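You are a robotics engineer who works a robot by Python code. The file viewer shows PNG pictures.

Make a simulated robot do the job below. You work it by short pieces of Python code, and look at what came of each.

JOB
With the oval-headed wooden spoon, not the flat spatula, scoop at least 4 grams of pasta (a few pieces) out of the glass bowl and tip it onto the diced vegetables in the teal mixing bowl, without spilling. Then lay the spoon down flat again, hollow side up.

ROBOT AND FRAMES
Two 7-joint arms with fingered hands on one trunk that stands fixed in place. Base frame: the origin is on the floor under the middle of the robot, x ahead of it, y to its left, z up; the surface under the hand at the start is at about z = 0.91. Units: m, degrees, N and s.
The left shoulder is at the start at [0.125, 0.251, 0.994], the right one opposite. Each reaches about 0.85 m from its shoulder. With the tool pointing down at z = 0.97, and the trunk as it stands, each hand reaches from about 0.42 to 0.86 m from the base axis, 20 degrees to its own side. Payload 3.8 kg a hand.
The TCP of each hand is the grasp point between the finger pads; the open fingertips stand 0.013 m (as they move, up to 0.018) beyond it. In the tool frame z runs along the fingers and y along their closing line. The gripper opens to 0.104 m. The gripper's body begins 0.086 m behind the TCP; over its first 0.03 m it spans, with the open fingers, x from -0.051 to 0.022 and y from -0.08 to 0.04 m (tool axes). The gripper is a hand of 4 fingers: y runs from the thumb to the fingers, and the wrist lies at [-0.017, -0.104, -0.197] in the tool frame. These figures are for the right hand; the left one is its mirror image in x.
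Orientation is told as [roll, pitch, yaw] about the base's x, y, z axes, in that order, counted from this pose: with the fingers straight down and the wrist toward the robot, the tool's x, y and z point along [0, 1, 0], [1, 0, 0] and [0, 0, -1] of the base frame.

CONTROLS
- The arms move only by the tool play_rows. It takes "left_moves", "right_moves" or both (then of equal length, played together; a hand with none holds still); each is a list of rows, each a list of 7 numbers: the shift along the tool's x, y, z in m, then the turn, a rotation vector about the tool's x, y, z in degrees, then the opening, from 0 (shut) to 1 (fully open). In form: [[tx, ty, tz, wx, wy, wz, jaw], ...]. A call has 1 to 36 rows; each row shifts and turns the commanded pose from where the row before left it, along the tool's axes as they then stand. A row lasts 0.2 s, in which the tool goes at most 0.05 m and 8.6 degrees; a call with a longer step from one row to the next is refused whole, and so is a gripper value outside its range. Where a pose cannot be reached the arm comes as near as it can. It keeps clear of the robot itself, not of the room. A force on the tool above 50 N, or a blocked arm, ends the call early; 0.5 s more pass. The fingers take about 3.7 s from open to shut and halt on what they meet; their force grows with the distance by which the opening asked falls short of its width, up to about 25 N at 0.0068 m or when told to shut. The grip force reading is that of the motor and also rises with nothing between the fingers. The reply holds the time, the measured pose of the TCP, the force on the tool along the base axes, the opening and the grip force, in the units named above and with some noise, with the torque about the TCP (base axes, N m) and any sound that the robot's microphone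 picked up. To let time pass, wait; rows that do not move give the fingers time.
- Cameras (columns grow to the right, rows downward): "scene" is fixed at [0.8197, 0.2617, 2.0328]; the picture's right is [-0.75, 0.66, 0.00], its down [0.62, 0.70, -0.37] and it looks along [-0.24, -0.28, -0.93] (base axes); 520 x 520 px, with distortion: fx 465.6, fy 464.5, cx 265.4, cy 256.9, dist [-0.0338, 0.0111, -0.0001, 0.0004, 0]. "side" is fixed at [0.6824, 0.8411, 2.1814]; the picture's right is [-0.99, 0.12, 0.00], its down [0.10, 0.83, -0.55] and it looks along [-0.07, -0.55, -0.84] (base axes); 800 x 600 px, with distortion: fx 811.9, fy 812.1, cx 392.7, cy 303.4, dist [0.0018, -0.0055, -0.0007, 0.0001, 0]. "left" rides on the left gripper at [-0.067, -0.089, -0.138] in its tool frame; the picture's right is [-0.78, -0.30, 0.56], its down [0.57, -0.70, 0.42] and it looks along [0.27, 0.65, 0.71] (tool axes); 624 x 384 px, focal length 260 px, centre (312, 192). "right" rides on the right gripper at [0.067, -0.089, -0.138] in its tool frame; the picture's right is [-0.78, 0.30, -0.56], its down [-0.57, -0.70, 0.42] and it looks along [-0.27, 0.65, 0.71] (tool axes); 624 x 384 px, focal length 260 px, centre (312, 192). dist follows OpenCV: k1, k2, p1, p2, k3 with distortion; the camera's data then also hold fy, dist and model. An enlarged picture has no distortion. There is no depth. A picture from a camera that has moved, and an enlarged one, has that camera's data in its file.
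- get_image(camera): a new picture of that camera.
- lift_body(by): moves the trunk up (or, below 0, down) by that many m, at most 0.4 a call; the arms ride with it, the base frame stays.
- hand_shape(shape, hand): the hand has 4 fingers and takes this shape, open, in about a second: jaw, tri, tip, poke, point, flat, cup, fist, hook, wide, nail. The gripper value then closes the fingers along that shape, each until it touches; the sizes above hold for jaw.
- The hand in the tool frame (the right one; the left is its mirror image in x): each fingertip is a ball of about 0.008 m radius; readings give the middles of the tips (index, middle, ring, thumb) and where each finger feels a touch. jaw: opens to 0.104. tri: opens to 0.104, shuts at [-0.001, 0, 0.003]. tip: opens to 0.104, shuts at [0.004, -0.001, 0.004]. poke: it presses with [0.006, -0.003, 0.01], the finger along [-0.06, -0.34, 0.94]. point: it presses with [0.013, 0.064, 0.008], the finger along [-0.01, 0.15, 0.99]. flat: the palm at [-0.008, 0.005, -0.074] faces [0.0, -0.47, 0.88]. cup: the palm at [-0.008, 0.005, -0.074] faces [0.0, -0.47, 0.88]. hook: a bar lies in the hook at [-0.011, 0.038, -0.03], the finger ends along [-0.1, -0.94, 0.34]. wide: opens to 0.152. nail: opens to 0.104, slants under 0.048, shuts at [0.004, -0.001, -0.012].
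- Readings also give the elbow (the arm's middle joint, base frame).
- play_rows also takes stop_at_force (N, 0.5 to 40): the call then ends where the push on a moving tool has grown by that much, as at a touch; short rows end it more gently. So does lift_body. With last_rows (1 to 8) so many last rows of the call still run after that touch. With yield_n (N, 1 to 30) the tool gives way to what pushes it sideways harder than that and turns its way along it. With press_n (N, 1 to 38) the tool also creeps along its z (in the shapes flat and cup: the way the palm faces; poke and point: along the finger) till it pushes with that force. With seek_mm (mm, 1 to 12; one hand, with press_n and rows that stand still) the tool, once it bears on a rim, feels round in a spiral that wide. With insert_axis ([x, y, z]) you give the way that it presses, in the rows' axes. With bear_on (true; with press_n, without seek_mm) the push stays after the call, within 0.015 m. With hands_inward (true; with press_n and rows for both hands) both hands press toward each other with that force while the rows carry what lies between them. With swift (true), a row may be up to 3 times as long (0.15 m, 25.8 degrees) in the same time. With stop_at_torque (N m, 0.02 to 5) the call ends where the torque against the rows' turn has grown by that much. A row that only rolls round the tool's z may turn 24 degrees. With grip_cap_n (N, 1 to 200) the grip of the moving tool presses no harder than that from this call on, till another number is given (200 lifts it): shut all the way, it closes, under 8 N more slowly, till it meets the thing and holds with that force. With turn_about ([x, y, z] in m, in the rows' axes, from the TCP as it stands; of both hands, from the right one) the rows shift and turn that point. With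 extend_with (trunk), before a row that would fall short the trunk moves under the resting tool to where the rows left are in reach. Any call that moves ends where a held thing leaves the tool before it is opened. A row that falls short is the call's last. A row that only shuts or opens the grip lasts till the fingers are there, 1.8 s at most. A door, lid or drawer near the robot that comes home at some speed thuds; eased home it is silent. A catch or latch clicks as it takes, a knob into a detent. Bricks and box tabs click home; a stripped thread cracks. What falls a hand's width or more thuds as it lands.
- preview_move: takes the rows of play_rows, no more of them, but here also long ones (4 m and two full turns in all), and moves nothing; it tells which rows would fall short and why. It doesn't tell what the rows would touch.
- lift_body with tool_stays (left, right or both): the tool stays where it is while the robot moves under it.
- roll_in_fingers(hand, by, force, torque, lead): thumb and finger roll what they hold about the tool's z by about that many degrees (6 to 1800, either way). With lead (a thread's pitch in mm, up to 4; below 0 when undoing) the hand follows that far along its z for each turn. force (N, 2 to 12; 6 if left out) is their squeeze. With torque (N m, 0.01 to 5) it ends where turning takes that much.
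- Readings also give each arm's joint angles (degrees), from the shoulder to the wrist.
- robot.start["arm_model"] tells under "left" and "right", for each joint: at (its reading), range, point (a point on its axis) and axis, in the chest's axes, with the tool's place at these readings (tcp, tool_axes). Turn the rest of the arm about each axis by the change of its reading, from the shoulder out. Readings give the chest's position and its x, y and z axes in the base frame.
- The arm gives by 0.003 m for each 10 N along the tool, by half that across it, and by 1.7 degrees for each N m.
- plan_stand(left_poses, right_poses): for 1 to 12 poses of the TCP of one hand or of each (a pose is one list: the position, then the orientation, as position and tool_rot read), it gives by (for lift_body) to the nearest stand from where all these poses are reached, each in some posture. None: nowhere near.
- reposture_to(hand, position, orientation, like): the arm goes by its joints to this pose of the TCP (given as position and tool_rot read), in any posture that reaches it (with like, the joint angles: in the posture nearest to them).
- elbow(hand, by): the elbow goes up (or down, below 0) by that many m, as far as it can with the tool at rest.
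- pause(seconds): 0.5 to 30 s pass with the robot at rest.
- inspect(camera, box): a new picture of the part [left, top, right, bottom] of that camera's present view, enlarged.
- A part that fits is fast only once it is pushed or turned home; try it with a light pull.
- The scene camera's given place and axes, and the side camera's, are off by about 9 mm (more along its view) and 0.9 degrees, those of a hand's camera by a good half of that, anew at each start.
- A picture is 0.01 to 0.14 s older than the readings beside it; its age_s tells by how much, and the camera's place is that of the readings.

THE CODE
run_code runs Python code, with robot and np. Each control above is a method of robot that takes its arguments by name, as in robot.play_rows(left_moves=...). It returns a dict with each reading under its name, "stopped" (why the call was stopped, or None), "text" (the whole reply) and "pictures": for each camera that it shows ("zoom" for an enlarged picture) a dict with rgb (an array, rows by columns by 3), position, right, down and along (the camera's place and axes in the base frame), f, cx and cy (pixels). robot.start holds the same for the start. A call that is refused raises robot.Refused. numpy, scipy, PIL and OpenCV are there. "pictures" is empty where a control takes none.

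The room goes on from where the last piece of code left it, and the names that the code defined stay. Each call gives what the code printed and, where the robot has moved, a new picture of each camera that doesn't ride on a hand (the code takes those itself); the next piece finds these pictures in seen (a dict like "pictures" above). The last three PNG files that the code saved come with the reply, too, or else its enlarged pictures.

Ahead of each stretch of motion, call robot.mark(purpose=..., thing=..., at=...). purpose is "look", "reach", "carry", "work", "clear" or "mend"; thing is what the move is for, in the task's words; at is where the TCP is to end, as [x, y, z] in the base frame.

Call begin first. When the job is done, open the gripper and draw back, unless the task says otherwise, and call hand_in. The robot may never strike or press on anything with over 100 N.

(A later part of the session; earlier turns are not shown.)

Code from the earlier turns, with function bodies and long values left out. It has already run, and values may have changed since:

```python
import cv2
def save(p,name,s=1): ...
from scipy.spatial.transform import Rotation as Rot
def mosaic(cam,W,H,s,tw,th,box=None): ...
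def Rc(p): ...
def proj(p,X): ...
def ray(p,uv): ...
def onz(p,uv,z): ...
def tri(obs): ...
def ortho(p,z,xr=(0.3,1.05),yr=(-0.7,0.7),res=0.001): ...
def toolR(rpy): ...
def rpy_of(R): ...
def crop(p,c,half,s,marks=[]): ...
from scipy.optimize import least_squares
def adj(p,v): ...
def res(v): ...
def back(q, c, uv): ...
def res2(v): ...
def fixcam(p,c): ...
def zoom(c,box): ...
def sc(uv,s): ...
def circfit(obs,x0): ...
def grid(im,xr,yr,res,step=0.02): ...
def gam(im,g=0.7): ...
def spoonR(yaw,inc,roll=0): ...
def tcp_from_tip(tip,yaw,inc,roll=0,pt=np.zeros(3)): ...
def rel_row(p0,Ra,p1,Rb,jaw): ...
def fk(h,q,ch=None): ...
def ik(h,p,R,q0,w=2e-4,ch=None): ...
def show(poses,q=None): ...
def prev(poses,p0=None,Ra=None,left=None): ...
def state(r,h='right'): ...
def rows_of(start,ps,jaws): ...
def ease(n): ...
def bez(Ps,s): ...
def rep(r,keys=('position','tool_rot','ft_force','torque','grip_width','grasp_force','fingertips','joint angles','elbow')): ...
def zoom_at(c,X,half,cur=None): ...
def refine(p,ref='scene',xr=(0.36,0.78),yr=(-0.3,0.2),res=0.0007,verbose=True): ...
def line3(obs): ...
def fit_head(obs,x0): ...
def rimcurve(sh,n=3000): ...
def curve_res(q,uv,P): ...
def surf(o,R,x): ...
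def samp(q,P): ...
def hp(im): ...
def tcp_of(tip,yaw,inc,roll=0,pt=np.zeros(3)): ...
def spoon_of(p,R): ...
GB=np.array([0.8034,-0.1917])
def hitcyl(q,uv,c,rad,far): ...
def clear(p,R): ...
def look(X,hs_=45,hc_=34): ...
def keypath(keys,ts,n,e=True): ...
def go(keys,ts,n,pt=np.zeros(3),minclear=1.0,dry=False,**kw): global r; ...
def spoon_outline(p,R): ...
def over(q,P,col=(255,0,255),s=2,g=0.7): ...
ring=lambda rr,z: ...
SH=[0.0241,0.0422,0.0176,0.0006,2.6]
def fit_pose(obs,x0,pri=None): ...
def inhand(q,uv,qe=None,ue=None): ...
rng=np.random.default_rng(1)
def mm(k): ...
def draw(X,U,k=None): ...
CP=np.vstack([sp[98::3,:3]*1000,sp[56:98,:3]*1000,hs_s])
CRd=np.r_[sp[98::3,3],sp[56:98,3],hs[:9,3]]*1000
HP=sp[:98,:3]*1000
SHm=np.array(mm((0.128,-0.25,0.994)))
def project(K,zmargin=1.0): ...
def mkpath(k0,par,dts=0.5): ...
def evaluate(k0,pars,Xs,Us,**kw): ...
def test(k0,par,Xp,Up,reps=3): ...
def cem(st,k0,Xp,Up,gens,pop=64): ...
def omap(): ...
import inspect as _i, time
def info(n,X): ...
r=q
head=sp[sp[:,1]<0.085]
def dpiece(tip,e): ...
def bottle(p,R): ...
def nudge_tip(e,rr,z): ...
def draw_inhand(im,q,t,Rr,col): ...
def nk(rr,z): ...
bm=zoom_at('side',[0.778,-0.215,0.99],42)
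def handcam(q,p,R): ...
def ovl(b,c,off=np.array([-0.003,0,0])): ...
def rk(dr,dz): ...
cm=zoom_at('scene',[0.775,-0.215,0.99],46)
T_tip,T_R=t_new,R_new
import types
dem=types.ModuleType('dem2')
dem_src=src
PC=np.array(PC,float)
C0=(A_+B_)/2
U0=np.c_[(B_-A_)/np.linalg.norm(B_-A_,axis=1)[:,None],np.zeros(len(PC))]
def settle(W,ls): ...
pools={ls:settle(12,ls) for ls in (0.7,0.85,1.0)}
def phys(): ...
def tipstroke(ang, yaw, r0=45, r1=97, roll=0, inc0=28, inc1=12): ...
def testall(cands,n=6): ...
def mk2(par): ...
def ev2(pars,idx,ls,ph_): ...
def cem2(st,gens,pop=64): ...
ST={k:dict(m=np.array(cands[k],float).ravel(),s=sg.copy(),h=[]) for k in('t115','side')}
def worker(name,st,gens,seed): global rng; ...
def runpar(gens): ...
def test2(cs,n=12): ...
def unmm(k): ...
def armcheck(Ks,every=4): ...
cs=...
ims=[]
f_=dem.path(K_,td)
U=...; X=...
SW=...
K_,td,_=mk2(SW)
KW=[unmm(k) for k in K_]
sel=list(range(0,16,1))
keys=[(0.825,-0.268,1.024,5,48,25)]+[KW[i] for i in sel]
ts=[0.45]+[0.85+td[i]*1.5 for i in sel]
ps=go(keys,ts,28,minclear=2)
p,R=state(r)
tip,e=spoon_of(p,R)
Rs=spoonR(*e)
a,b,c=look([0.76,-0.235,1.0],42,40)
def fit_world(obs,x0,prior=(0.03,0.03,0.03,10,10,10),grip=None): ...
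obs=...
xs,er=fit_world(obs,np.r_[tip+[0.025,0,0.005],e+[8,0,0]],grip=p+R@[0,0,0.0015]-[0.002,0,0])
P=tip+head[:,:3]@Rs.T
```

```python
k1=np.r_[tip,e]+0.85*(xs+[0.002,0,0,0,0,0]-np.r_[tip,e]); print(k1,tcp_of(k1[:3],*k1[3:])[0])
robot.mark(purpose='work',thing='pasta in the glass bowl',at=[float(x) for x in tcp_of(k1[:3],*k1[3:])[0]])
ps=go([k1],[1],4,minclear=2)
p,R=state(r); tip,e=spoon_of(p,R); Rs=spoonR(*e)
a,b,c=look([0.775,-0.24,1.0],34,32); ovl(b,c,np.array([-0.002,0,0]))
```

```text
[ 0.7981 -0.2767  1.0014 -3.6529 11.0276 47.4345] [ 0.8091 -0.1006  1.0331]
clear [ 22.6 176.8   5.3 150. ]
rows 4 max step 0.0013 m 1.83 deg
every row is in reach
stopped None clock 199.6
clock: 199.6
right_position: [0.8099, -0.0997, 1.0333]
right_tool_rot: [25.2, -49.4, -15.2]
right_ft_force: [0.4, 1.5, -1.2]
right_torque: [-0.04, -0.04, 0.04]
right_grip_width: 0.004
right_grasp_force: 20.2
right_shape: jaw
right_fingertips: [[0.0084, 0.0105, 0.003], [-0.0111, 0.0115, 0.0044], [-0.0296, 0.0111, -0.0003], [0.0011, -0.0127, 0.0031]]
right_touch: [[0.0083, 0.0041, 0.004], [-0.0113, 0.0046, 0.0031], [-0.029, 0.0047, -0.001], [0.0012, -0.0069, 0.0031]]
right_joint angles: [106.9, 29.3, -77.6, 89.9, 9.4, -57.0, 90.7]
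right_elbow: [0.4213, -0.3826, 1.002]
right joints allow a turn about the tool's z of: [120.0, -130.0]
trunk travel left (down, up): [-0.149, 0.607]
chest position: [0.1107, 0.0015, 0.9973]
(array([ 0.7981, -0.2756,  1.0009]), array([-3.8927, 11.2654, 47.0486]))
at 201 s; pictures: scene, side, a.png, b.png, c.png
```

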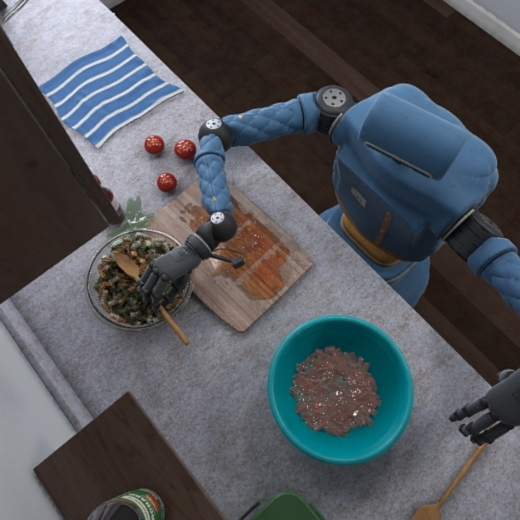

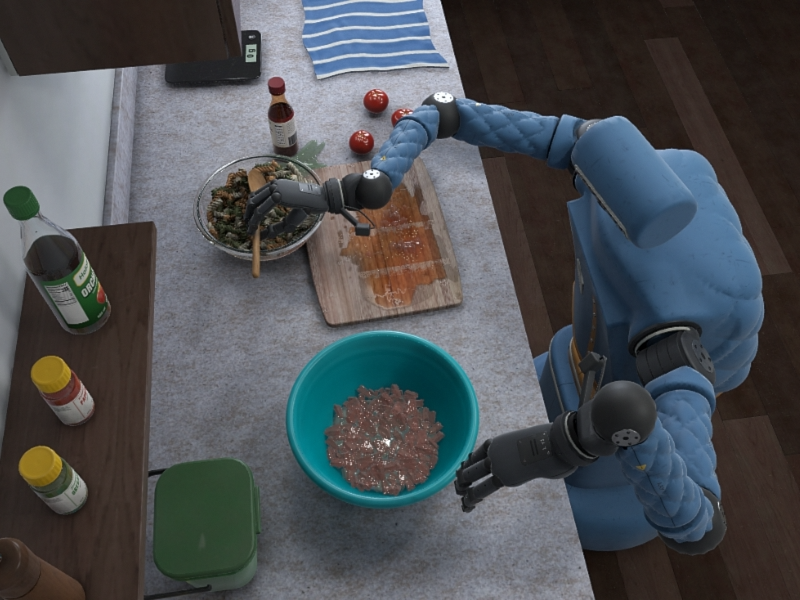

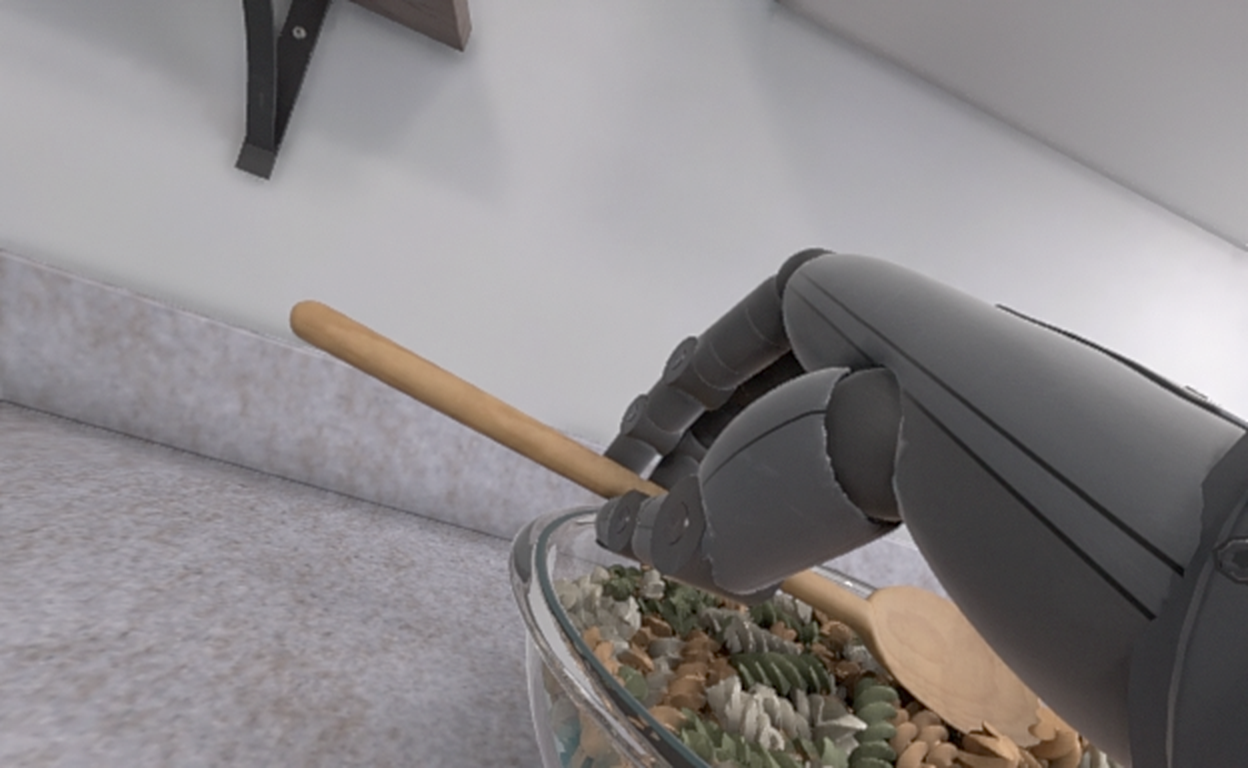

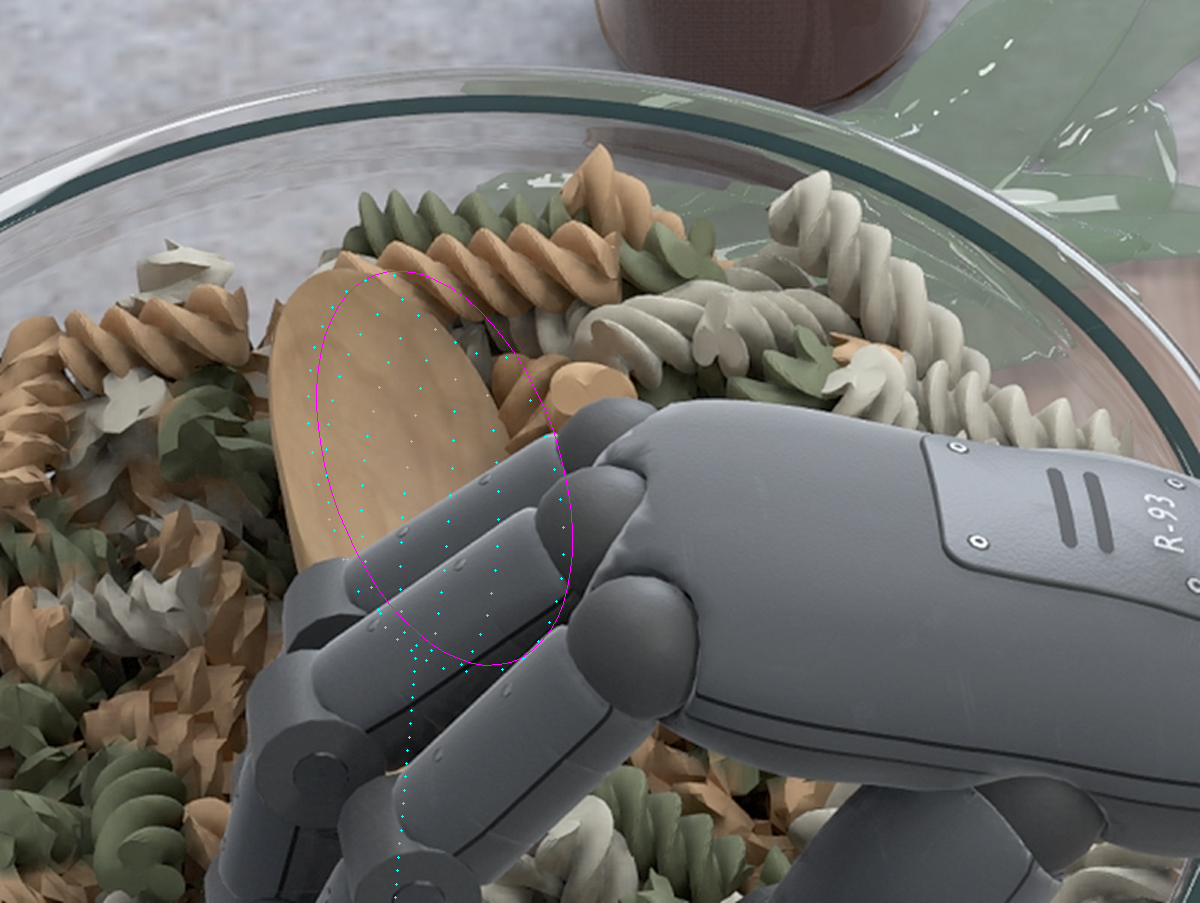

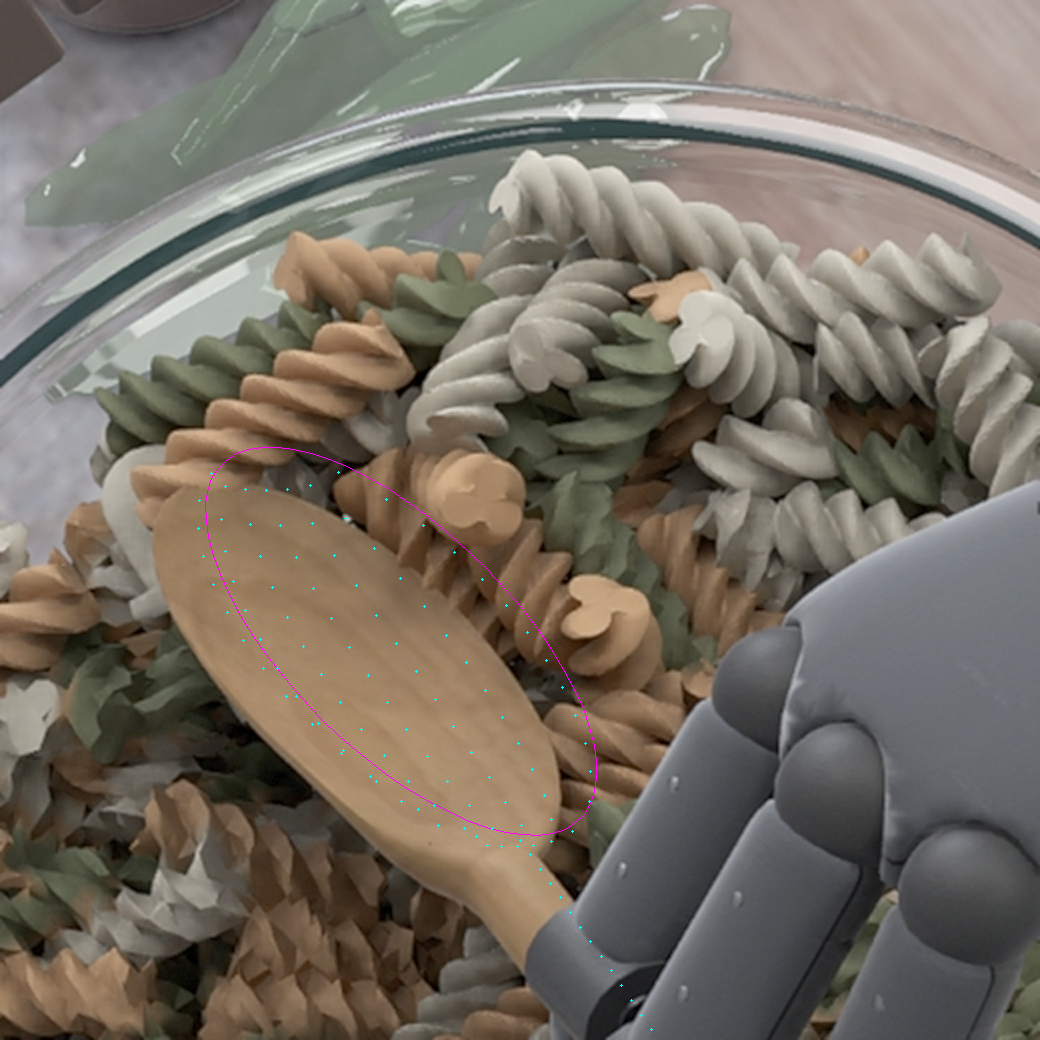

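```python
a2=zoom('right',[420,270,605,384]); save(gam(a2['rgb']),'a.png',2)
obs=[(c,sc([(153,535),(170,497),(215,480),(275,492),(340,525),(410,577),(470,632),(525,692),(555,750),(559,800),(165,595),(205,672),(280,760)],2)),
     (b,sc([(272,340),(290,293),(330,269),(380,280),(425,315),(470,372),(503,432),(271,400),(283,480),(302,560)],1.5))]
xs2,er=fit_world(obs,np.r_[tip+[0.008,0,0.0],e+[2,0,0]],grip=p+R@[0,0,0.0015]-[0.002,0,0]); print(xs2,er)
P=xs2[:3]+head[:,:3]@spoonR(*xs2[3:]).T; print('lowest',P[P[:,2].argmin()]-[0,0,0.002])
c5=zoom_at('scene',[0.785,-0.24,0.985],18); save(gam(c5['rgb']),'c.png',2)
```

```text
[ 0.8055 -0.2756  1.0025 -1.4754 10.2568 46.8334] 2.3164286123792084
lowest [ 0.793  -0.2526  0.9875]
at 205 s; pictures: a.png, c.png
```

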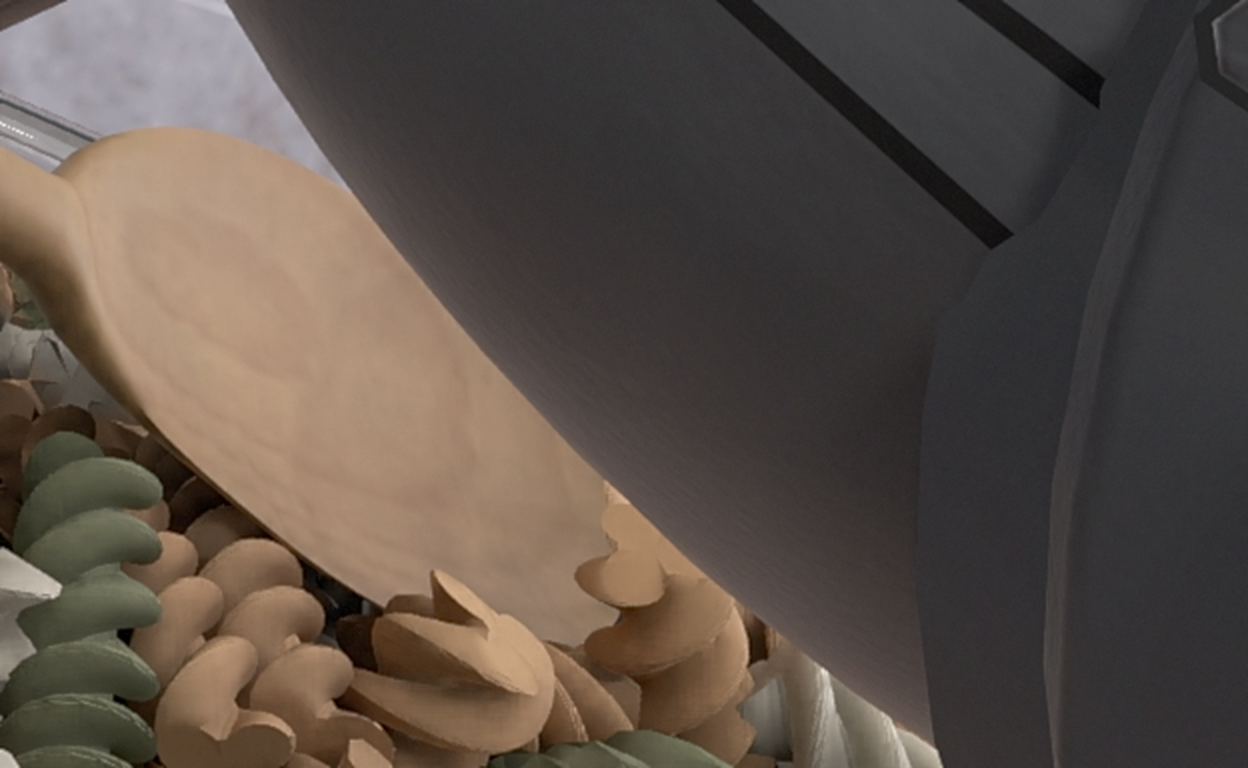

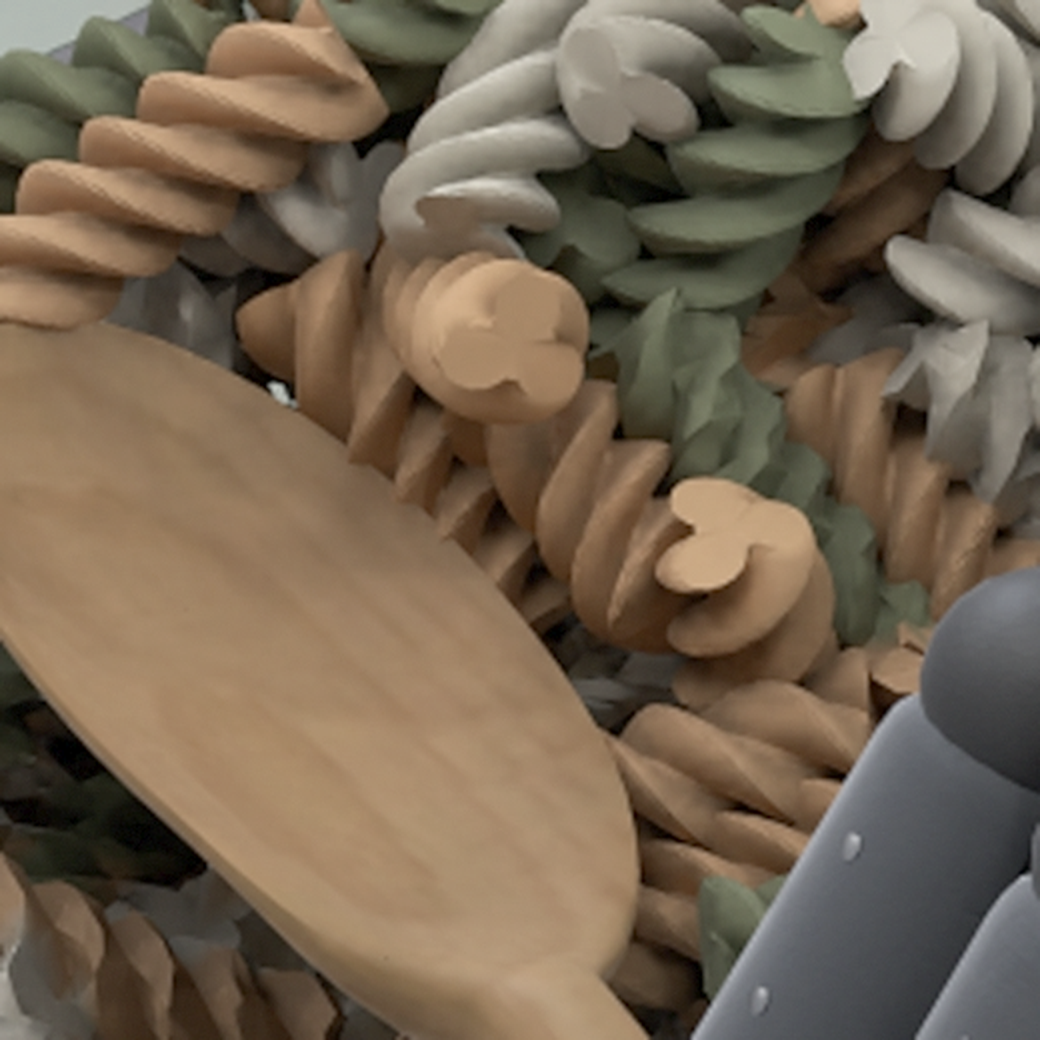

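```python
def height(cA,cB,uv,zs=np.arange(0.965,1.02,0.0005),w=0.004):
    gA=cv2.cvtColor(cA['rgb'],cv2.COLOR_RGB2GRAY).astype(np.float32); gB=cv2.cvtColor(cB['rgb'],cv2.COLOR_RGB2GRAY).astype(np.float32)
    g=np.linspace(-w,w,17); G=np.stack(np.meshgrid(g,g),-1).reshape(-1,2); best=(-1,None)
    for z in zs:
        X=onz(cA,uv,z)[0]; P=X+np.c_[G,np.zeros(len(G))]; v=[]
        for g_,q in[(gA,cA),(gB,cB)]:
            u=proj(q,P).astype(np.float32); s=cv2.remap(g_,u[None,:,0].copy(),u[None,:,1].copy(),cv2.INTER_LINEAR)[0]; s=s-s.mean(); v.append(s/(np.linalg.norm(s)+1e-6))
        if v[0]@v[1]>best[0]: best=(float(v[0]@v[1]),X)
    return best
for n,uv in [('33',(510,590)),('19',(810,505)),('30',(660,730)),('28',(850,650)),('29',(865,720)),('44',(435,505)),('32',(570,650)),('36',(450,690)),('37',(370,770)),('43',(470,850)),('38',(450,920)),('41',(510,1010)),('42',(360,965)),('3',(100,575)),('1',(225,685)),('2',(335,660)),('18',(700,420)),('20',(895,410)),('22',(950,560)),('13',(600,240)),('16',(760,285)),('17',(790,345)),('21',(965,415)),('fix g',(565,540)),('fix o',(645,530)),('fix w',(380,570)),('fix g2',(730,630))]:
    s_,X=height(cm,bm,sc(uv,2.3)); print(n,round(s_,2),(X*1000).round().astype(int),end='; ')
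print()
for n,uv in [('stand1',(480,495)),('stand2',(603,608)),('under',(400,505)),('mid',(530,570)),('long',(275,410))]:
    s_,X=height(c,b,sc(uv,2)); print(n,round(s_,2),(X*1000).round().astype(int),end='; ')
```

```text
33 0.78 [ 787 -231  990]; 19 0.87 [ 736 -208  990]; 30 0.92 [ 782 -190  991]; 28 0.92 [ 747 -183  985]; 29 0.94 [ 753 -171  983]; 44 0.78 [ 788 -254  989]; 32 0.81 [ 786 -212  994]; 36 0.44 [ 806 -227  978]; 37 0.86 [ 826 -218  992]; 43 0.88 [ 821 -195  988]; 38 0.81 [ 832 -185  992]; 41 0.77 [ 833 -164  994]; 42 0.58 [ 848 -187  997]; 3 0.94 [ 842 -279  997]; 1 0.86 [ 836 -244 1002]; 2 0.87 [ 819 -236 1000]; 18 0.96 [ 741 -234  993]; 20 0.8 [ 713 -209  999]; 22 0.93 [ 723 -182  992]; 13 0.93 [ 734 -272 1000]; 16 0.94 [ 717 -246  998]; 17 0.86 [ 720 -233  998]; 21 0.91 [ 703 -204  991]; fix g 0.61 [ 774 -232  991]; fix o 0.86 [ 761 -226  987]; fix w 0.9 [ 802 -253  983]; fix g2 0.66 [ 761 -200  985]; 
stand1 0.68 [ 778 -246 1010]; stand2 0.37 [ 774 -226  997]; under 0.51 [ 787 -260  995]; mid 0.05 [ 777 -249  973]; long 0.96 [ 792 -279 1004];
at 205 s; pictures: none, as the robot has not moved
```

```python
qh=handcam(a2,p,R); qh['position']=qh['position']-[0.002,0,0]
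uvh=sc([(110,137),(170,127),(230,134),(290,156),(345,188),(190,460),(250,517),(310,567),(370,602),(140,398),(560,643)],2)
xs3,er=fit_world(obs+[(qh,uvh)],xs2,grip=p+R@[0,0,0.0015]-[0.002,0,0]); print(xs3,er)
P=xs3[:3]+head[:,:3]@spoonR(*xs3[3:]).T; print('lowest',P[P[:,2].argmin()]-[0,0,0.002])
t_new,R_new=inhand(a2,uvh,a,sc((311,320),2)); print(p+R@t_new,Rot.from_matrix(R@R_new).as_euler('ZXY',degrees=True))
im=cv2.resize(gam(a2['rgb']),None,fx=2,fy=2,interpolation=cv2.INTER_CUBIC)
cv2.polylines(im,[np.round((proj(qh,xs3[:3]+(rimcurve(SH)+[0,0.0405,0])@spoonR(*xs3[3:]).T)+0.5)*2).astype(np.int32)],True,(255,0,255),1)
for n,ua,uc in [('stand2 spike',(434,572),(662,570)),('stand2 spike2',(535,693),(760,545)),('stand1',(620,575),(465,360))]:
    X,er=tri([(qh,sc(ua,2)),(c5,sc(uc,2))]); print(n,X,er)
save(im,'a.png')
```

```text
[ 0.8056 -0.2756  1.0032 -1.0774 10.8222 46.8826] 3.5407741439728366
lowest [ 0.7931 -0.2526  0.9885]
in-hand change [-2.6352 -1.0421 -4.5005 -0.2527] 0.9000945438419299
[ 0.8088 -0.2778  1.0034] [ -0.3971  10.39   -48.651 ]
stand2 spike [ 0.7796 -0.2239  1.0038] [0.4, 0.4]
stand2 spike2 [ 0.7704 -0.2243  0.9993] [2.7, 2.7]
stand1 [ 0.7811 -0.2476  1.0075] [0.4, 0.4]
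at 205 s; pictures: a.png
```

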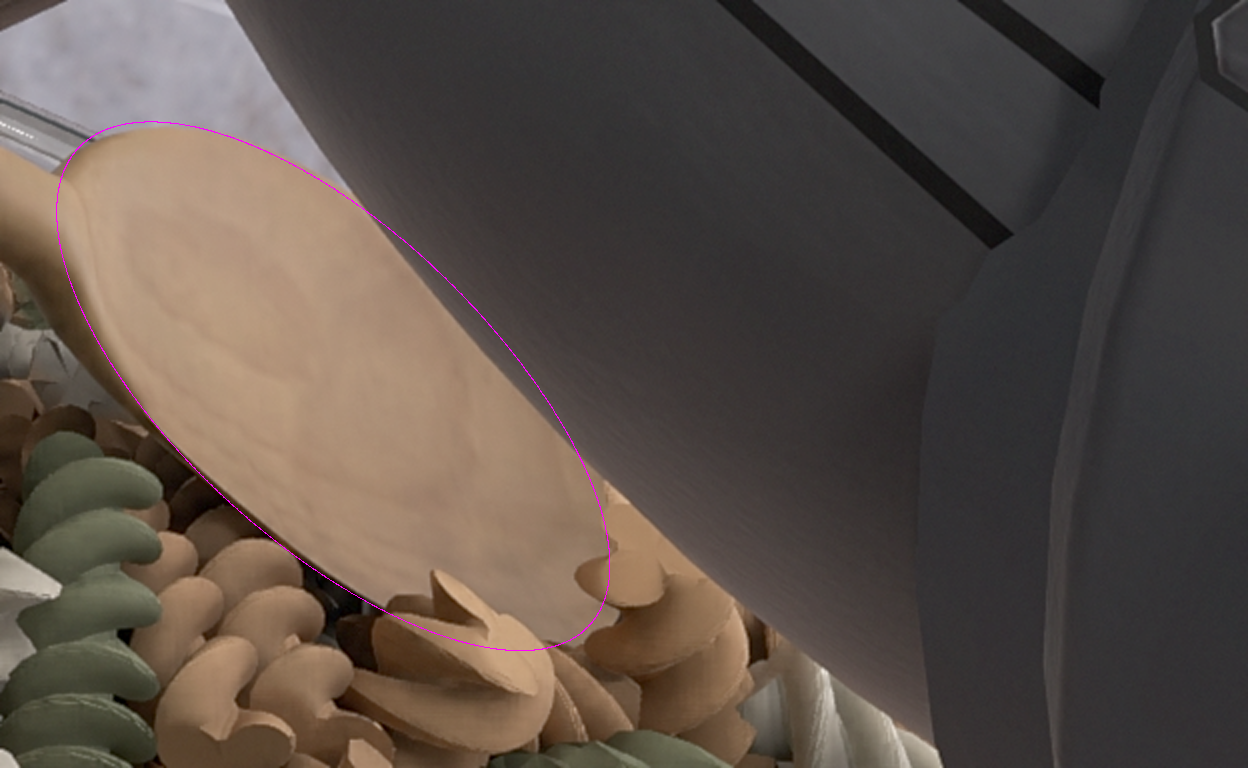

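```python
xw=xs3+[0.002,-0.0005,0,0.3,0,0.8]; T_R=R.T@spoonR(*xw[3:]); T_tip=R.T@(xw[:3]-p); tip,e=spoon_of(p,R); Rs=spoonR(*e); wr_s=(np.array([-0.017,-0.104,-0.197])-T_tip)@T_R*1000
src=dem_src.replace("h=76.5+9*s*s*(3-2*s); g=9*6*s*(1-s)/45","h=79+5*s*s*(3-2*s); g=5*6*s*(1-s)/45").replace("RAD=F(5.6)","RAD=F(6.0)").replace("-RAD,2.0),W)","-RAD,0.8),W)")
src=src.replace("wa=dot(w,u); lim=roll*RAD*Nn/45*F(DT); w-=u*np.clip(wa,-lim,lim)","wa=dot(w,u); lim=roll*RAD*Nn/45*F(DT)\n        if ls<0.6: w*=np.maximum(0,1-lim/(np.sqrt(dot(w,w))+F(1e-9)))\n        else: w-=u*np.clip(wa,-lim,lim)")
LEN=dem.LEN; dem=types.ModuleType('dem3'); exec(src,dem.__dict__); dem.LEN=LEN
for i,(x_,y_,ux,uy,l) in {0:(792,-279,1,0,1),1:(778,-254,0.3,1,1),36:(786,-249,0,1,0),32:(778,-237,0,1,0),35:(773,-224,0,1,0),33:(790,-207,1,0,0),31:(779,-211,1,0,0),34:(802,-200,1,0,0),43:(783,-266,1,0,0)}.items():
    C0[i]=np.array([x_,y_])-GB*1000; U0[i]=np.array([ux,uy,0])/np.hypot(ux,uy); PC[i,4]=l
pools={ls:settle(12,ls) for ls in (0.35,0.5,0.75)}
def phys(): return dict(mu=rng.uniform(0.6,1.0),mus=rng.uniform(0.6,1.0),roll=rng.uniform(0.25,0.42),th=rng.uniform(1.8,2.5))
def mk2(par):
    P_=np.array(par,float).reshape(-1,6).copy(); k0=project(np.array([[6,-84,80,-1,12.5,47.]]))[0][0]
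    return mkpath(k0,P_,dts=0.45)
m1=[[-22,-84,80,-8,13,47],[-47,-72,74,-9,12,44],[-68,-55,82,1,12,18],[-64,-48,98,3,5,1],[-50,-48,113,4,2,2]]
m2=[[-18,-90,80,-2,13,40],[-40,-84,74,4,12,34],[-54,-78,86,8,12,14],[-54,-76,98,8,5,0],[-44,-62,113,8,2,0]]
sg=np.tile([6,6,3,6,4,7.],5)
ST={'s1':dict(m=np.array(m1,float).ravel(),s=sg.copy(),h=[]),'s2':dict(m=np.array(m2,float).ravel(),s=sg.copy(),h=[])}
t0=time.time(); runpar(24); print(time.time()-t0)
for k in ST: print(k,ST[k]['m'].reshape(-1,6).round(0).astype(int).tolist())
save(np.hstack([draw(pools[l][0][:1],pools[l][1][:1]*np.maximum(dem.LEN[:,None]*l/2-6,1)/15,mm(np.r_[tip,e])) for l in pools]),'a.png')
```

```text
s1 [(2.8, 11), (3.9, 5), (4.3, 61), (2.7, 6), (3.4, 4), (4.6, 47), (2.3, 9), (4.0, 11), (5.1, 46), (3.5, 5), (4.7, 7), (4.9, 44), (3.3, 10), (3.6, 7), (5.3, 35), (3.0, 7), (3.7, 3), (4.8, 27), (3.6, 15), (4.1, 3), (5.0, 36), (3.2, 3), (4.9, 4), (4.3, 26)]
s2 [(3.9, 10), (5.2, 7), (4.9, 27), (3.8, 9), (5.7, 2), (5.2, 33), (4.9, 2), (4.6, 9), (5.5, 9), (4.3, 4), (5.4, 5), (4.9, 11), (4.0, 3), (4.3, 5), (4.9, 26), (4.8, 1), (4.0, 2), (4.8, 31), (2.8, 6), (3.8, 4), (5.4, 44), (2.8, 1), (4.0, 2), (4.8, 27)]
195.18740320205688
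s1 [[-23, -92, 84, -13, 7, 45], [-44, -72, 72, -4, 11, 46], [-65, -56, 85, 7, 9, 24], [-61, -48, 94, 4, -1, 2], [-49, -54, 112, 17, -3, -1]]
s2 [[-11, -93, 83, -2, 6, 42], [-44, -83, 78, 6, 12, 35], [-57, -71, 83, 9, 10, 10], [-48, -67, 94, 8, -5, 0], [-52, -65, 113, 20, 2, 0]]
at 205 s; pictures: a.png
```

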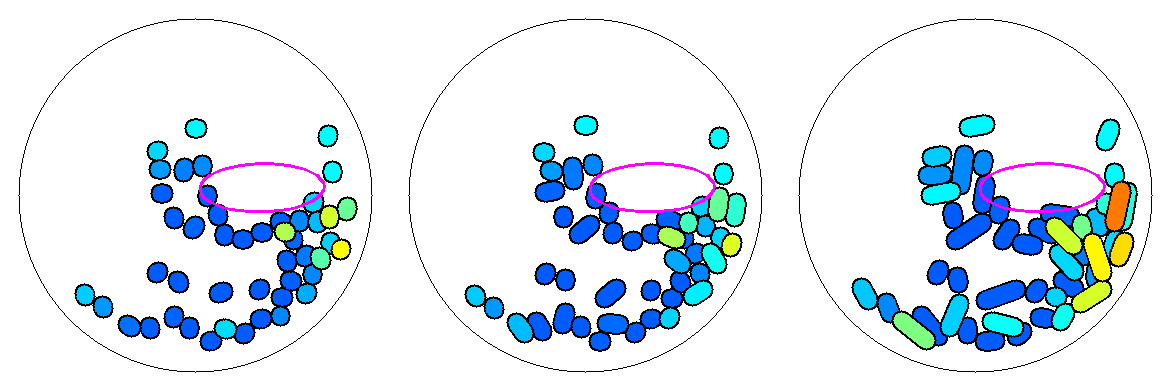

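```python
def pk(ks,zm=1.5):
    K=project(np.array(ks,float),zmargin=zm)[0]; K[:,4]+=0.8; print(K.round(0).astype(int).tolist()); return [unmm(k) for k in K]
def look2(X=[0.76,-0.235,1.0]):
    global a,b,c,p,R,tip,e,Rs
    p,R=state(r); tip,e=spoon_of(p,R); Rs=spoonR(*e)
    a=zoom('right',[380,246,604,384]); b=zoom_at('side',X,36); c=zoom_at('scene',X,33)
    A=gam(a['rgb']).copy(); cv2.polylines(A,[np.round(proj(handcam(a,p,R),spoon_outline(p,R))).astype(np.int32)],True,(255,0,255),1)
    C=cv2.resize(gam(c['rgb']),None,fx=1.6,fy=1.6,interpolation=cv2.INTER_CUBIC); cv2.polylines(C,[np.round((proj(c,spoon_outline(p,R)-[0.002,0,0])+0.5)*1.6).astype(np.int32)],True,(255,0,255),1)
    B=cv2.resize(gam(b['rgb']),(624,468),interpolation=cv2.INTER_AREA)[:448]
    save(np.hstack([C,np.vstack([A,B])]),'a.png')
K=pk([[7,-84,98,-1,11.5,47],[4,-84,80,-2,12,47],[-16,-84,80,-4,12,45]]); ts=[0.6,1.1,2.6]
robot.mark(purpose='work',thing='pasta in the glass bowl',at=[float(x) for x in tcp_of(K[-1][:3],*K[-1][3:])[0]])
ps=go(K,ts,9,minclear=1); look2()
```

```text
[[7, -84, 98, -1, 12, 47], [4, -84, 96, -2, 13, 47], [-16, -84, 95, -4, 13, 45]]
clear [ 21.9 173.8   6.5 156.8]
rows 9 max step 0.0035 m 0.82 deg
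every row is in reach
stopped None clock 207.1
clock: 207.1
right_position: [0.8014, -0.1008, 1.0301]
right_tool_rot: [27.0, -46.6, -19.1]
right_ft_force: [1.4, 0.0, -0.1]
right_torque: [-0.12, -0.05, 0.18]
right_grip_width: 0.0049
right_grasp_force: 20.0
right_shape: jaw
right_fingertips: [[0.008, 0.0089, 0.004], [-0.0109, 0.0122, 0.0035], [-0.0309, 0.0138, 0.0007], [-0.0013, -0.0114, 0.0032]]
right_touch: [[0.0066, 0.0043, 0.0042], [-0.0121, 0.0057, 0.0048], [-0.0309, 0.0076, 0.0009], [-0.0004, -0.006, 0.0022]]
right_joint angles: [107.7, 29.1, -77.8, 91.7, 11.6, -62.4, 92.3]
right_elbow: [0.4214, -0.385, 1.008]
right joints allow a turn about the tool's z of: [120.0, -140.0]
trunk travel left (down, up): [-0.149, 0.607]
chest position: [0.1107, 0.0015, 0.9973]
(array([ 0.79  , -0.2758,  0.9943]), array([-3.8387, 12.704 , 45.2335]))
at 207 s; pictures: scene, side, a.png
```

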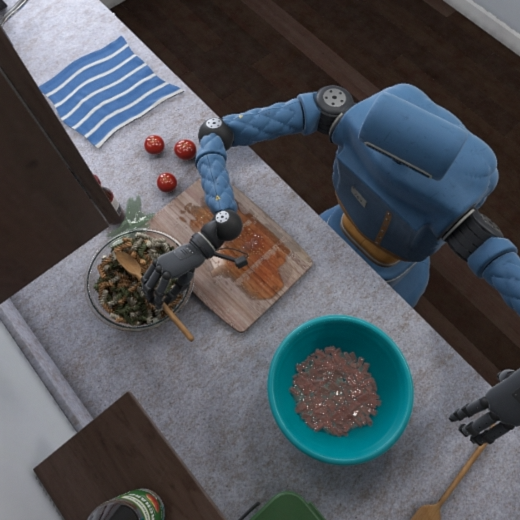

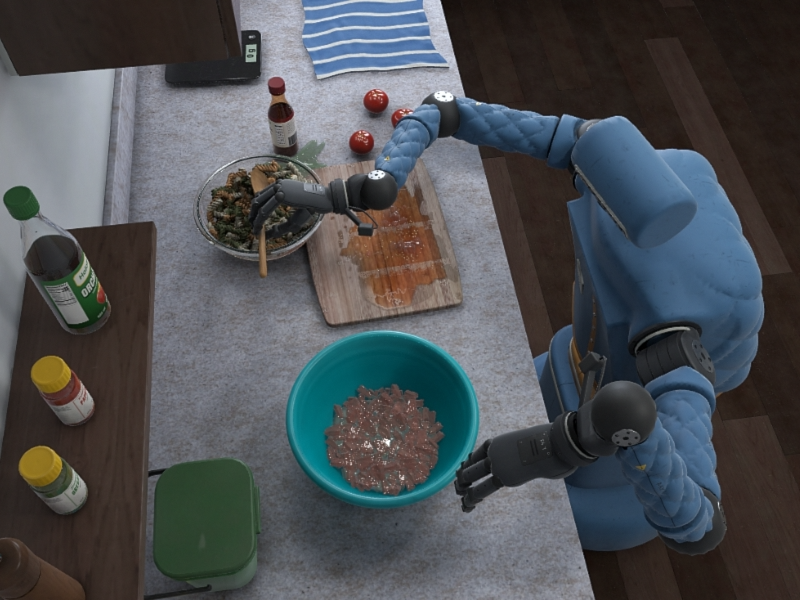

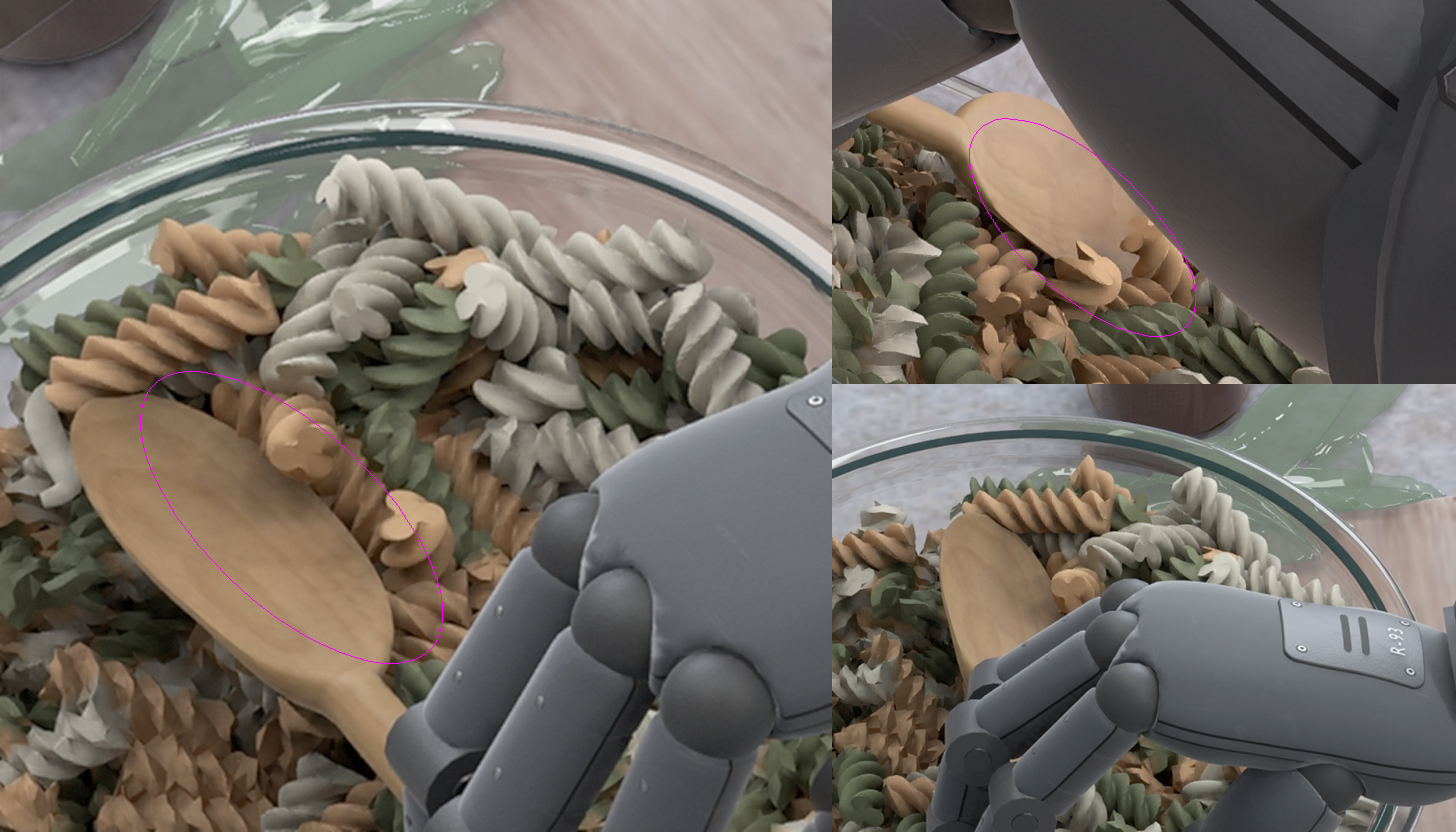

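```python
K=pk([[-6,-84,101,-2,10.5,45],[-5,-84,105.5,-2,10,44]]); ts=[1,1.6]
robot.mark(purpose='work',thing='pasta in the glass bowl',at=[float(x) for x in tcp_of(K[-1][:3],*K[-1][3:])[0]])
ps=go(K,ts,5,minclear=1); look2()
```

```text
[[-6, -84, 101, -2, 11, 45], [-5, -84, 106, -2, 11, 44]]
clear [ 21.4 172.    6.5 158.2]
rows 5 max step 0.0018 m 0.97 deg
every row is in reach
stopped None clock 208.5
clock: 208.5
right_position: [0.8055, -0.1006, 1.0354]
right_tool_rot: [24.2, -45.6, -15.2]
right_ft_force: [0.4, -0.2, 0.3]
right_torque: [-0.02, -0.03, 0.02]
right_grip_width: 0.0049
right_grasp_force: 20.1
right_shape: jaw
right_fingertips: [[0.0078, 0.0097, 0.0041], [-0.0105, 0.0112, 0.0034], [-0.0296, 0.0123, 0.0006], [0.0006, -0.0123, 0.0028]]
right_touch: [[0.0075, 0.005, 0.0044], [-0.0105, 0.0051, 0.0028], [-0.0312, 0.006, 0.0], [-0.0001, -0.0063, 0.0034]]
right_joint angles: [109.1, 28.9, -77.8, 89.4, 15.8, -59.4, 88.3]
right_elbow: [0.4204, -0.3798, 1.0139]
right joints allow a turn about the tool's z of: [110.0, -120.0]
trunk travel left (down, up): [-0.149, 0.607]
chest position: [0.1107, 0.0015, 0.9973]
(array([ 0.7989, -0.2768,  1.0046]), array([-2.2601, 11.0645, 43.7594]))
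at 209 s; pictures: scene, side, a.png
```

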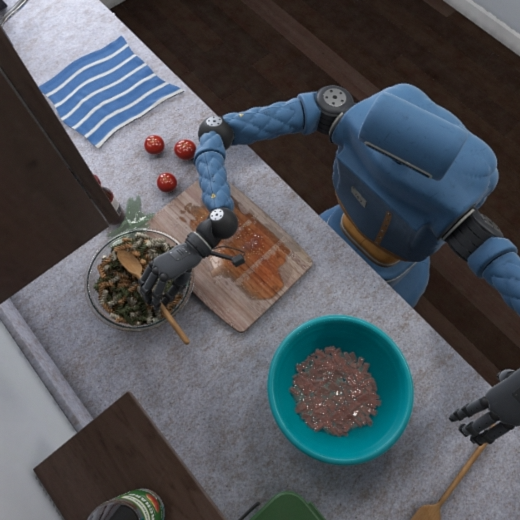

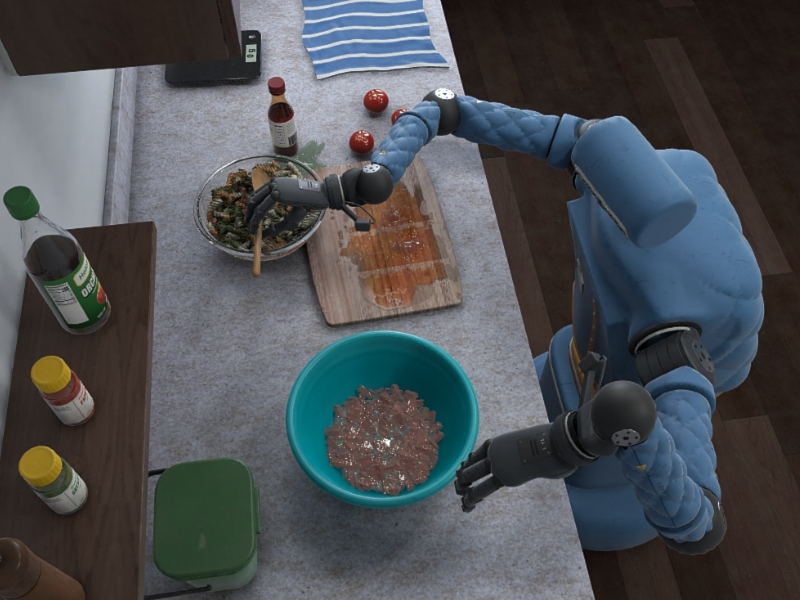

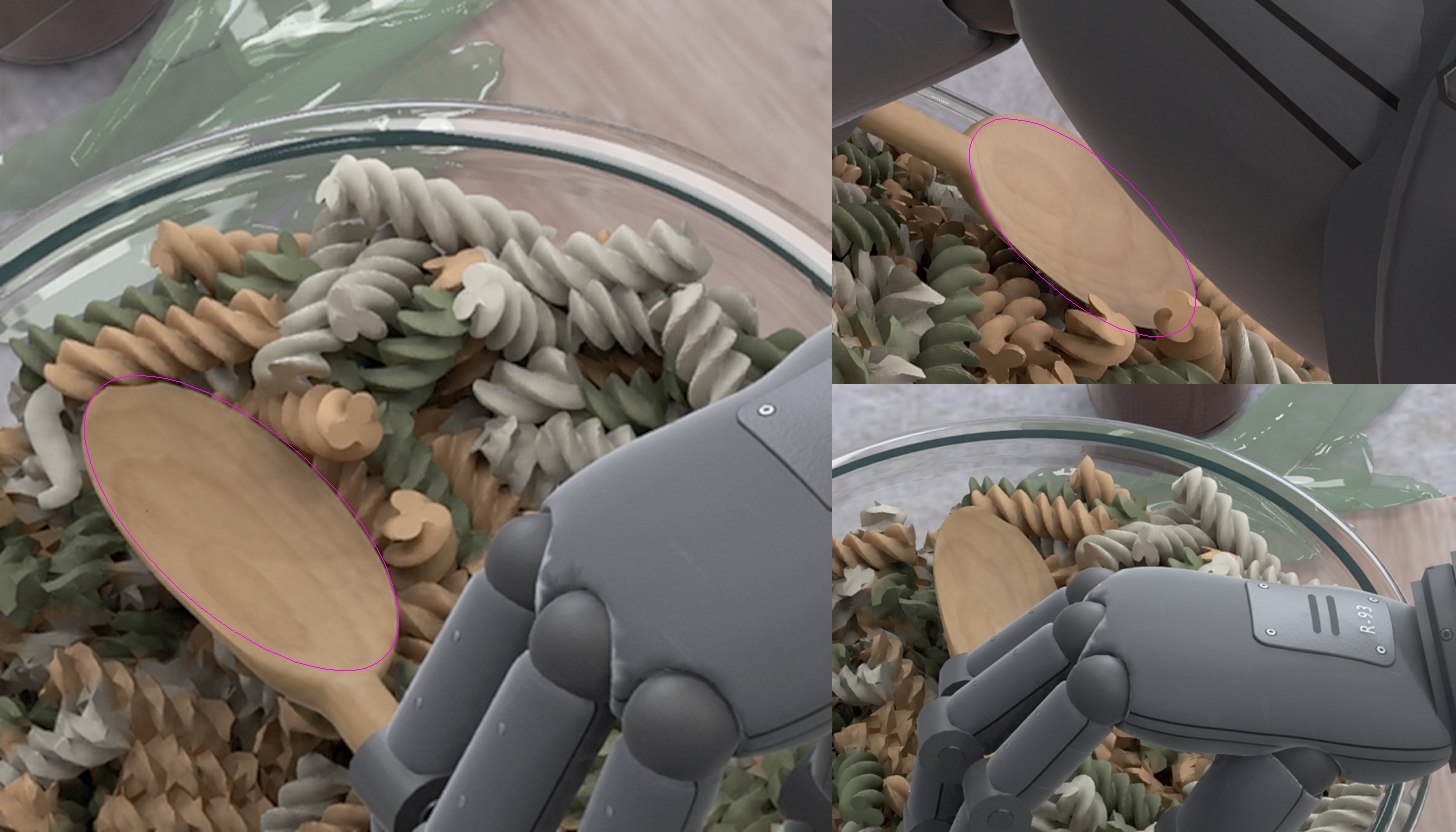

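```python
def floor(px,py): 
    s=np.clip((px+48)/14,0,1)*np.clip((-py-12)/12,0,1); return 85.5+4.5*s
def project(K,zmargin=0.0):
    K=K.copy()
    for it in range(14):
        R=dem.sR(K[:,3:]); P=K[:,None,:3]+np.einsum('tij,pj->tpi',R,HP)
        K[:,2]+=np.maximum(0,(floor(P[...,0],P[...,1])+2+zmargin-P[...,2]).max(1))
        Q=K[:,None,:3]+np.einsum('tij,pj->tpi',R,CP); dr=np.hypot(Q[...,0],Q[...,1])-120; need=CRd+5+2.5
        dz=np.where(np.abs(dr)<need,105+np.sqrt(np.maximum(need**2-dr**2,0))-Q[...,2],-1)
        da=np.degrees(np.maximum(dz/CP[:,1],0).max(1))
        if da.max()<0.2: break
        K[:,4]+=np.minimum(da,6)
    d=np.linalg.norm(K[:,:3]+R@wr_s-SHm,axis=1).max()
    wall=(np.hypot(P[...,0],P[...,1])-(103+(np.minimum(P[...,2],110)-84)*0.42))[P[...,2]<110]
    return K,max(0,d-603)/8+max(0,wall.max()+12 if len(wall) else 0)/4
k00=np.array(mm(np.r_[tip-[0.002,0,0],e]))
def mk2(par): return mkpath(k00,np.array(par,float).reshape(-1,6),dts=0.45)
def settle2(W,ls):
    X,U=settle(3*W,ls); X,U,_=dem.sim(X,U,[dem.path([k00+[25,6,0,0,0,0],k00],[0,0.3])]*len(X),0.4,mu=0.9,mus=0.9,roll=0.35,ls=ls)
    i=np.argsort(np.abs(X[...,2].max(1)-100))[:W]; print(ls,X[i,:,2].max(1).round(0),(X[i,:,2]>91).sum(1).mean()); return X[i],U[i]
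pools={ls:settle2(12,ls) for ls in (0.35,0.5,0.7)}
def cem2(st,gens,pop=64):
    for g in range(gens):
        ls=list(pools)[len(st['h'])%3]; pars=st['m']+st['s']*rng.normal(size=(pop,len(st['m']))); i=rng.choice(rng.choice(12,4),pop)
        n_,s_,rk,soft,pen,X,U=ev2(pars,i,ls,phys()); scv=np.minimum(n_,6)-10*s_-4*rk-pen-soft
        for j in np.unique(i): scv[i==j]-=np.median(scv[i==j])
        el=np.argsort(-scv)[:16]; st['s']=0.85*st['s']+0.15*np.sqrt(((pars[el]-st['m'])**2).mean(0)); st['m']=0.3*st['m']+0.7*pars[el].mean(0); st['h'].append((round(float(n_.mean()),1),int(s_.sum())))
m1=[[-24,-82,80,-4,12,32],[-44,-74,78,-2,12,24],[-60,-60,82,3,12,12],[-58,-54,100,4,5,0],[-48,-50,114,5,2,0]]
m2=[[-30,-45,100,-4,16,20],[-42,-50,80,-6,18,8],[-46,-70,82,-8,14,6],[-48,-80,92,-8,11,4],[-44,-72,112,-5,3,0]]
ST={'s1':dict(m=np.array(m1,float).ravel(),s=sg.copy(),h=[]),'s2':dict(m=np.array(m2,float).ravel(),s=sg.copy(),h=[])}
t0=time.time(); runpar(27); print(time.time()-t0)
for k in ST: print(k,ST[k]['m'].reshape(-1,6).round(0).astype(int).tolist(),'->',mk2(ST[k]['m'])[0][6:31:6].round(0).astype(int).tolist())
```

```text
0.35 [100. 100.  99.  99.  99.  99.  99.  98.  98.  98.  98.  98.] 4.583333333333333
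0.5 [100. 100.  99.  99.  99.  99.  99.  99.  99. 101.  99.  99.] 5.75
0.7 [100. 100. 100. 100. 100. 100. 100.  99. 101. 101.  99.  99.] 8.25
s1 [(0.1, 0), (1.0, 0), (0.8, 0), (0.0, 0), (0.1, 0), (0.9, 0), (0.0, 0), (0.1, 0), (0.7, 1), (0.1, 0), (0.5, 0), (0.7, 1), (0.1, 0), (1.0, 0), (1.4, 2), (0.0, 0), (0.5, 0), (1.1, 0), (0.0, 0), (0.7, 0), (0.7, 0), (0.0, 0), (0.1, 0), (0.8, 0), (0.0, 0), (0.3, 0), (0.9, 0)]
s2 [(0.0, 0), (0.0, 0), (0.2, 0), (0.0, 0), (0.0, 0), (0.1, 0), (0.0, 0), (0.0, 0), (0.2, 1), (0.0, 0), (0.1, 0), (0.2, 0), (0.0, 0), (0.4, 0), (0.3, 0), (0.0, 0), (0.6, 0), (0.4, 0), (0.0, 0), (0.2, 0), (0.5, 0), (0.0, 0), (0.6, 0), (0.4, 1), (0.0, 0), (0.7, 0), (0.7, 0)]
166.54595375061035
s1 [[-34, -78, 81, 0, 12, 34], [-43, -69, 80, 0, 12, 25], [-50, -60, 80, 4, 11, 17], [-55, -57, 103, 8, 7, 8], [-57, -51, 118, 12, 4, 2]] -> [[-34, -78, 99, 0, 12, 34], [-43, -69, 96, 0, 12, 25], [-50, -60, 95, 4, 11, 17], [-55, -57, 103, 8, 9, 8], [-57, -51, 118, 12, 4, 2]]
s2 [[-37, -73, 95, -1, 9, 28], [-43, -69, 79, 0, 14, 19], [-43, -68, 84, -3, 14, 11], [-41, -69, 93, -3, 7, 6], [-45, -68, 120, -1, 7, 1]] -> [[-37, -73, 98, -1, 12, 28], [-43, -69, 94, 0, 14, 19], [-43, -68, 95, -3, 14, 11], [-41, -69, 97, -3, 10, 6], [-45, -68, 120, -1, 7, 1]]
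at 209 s; pictures: none, as the robot has not moved
```

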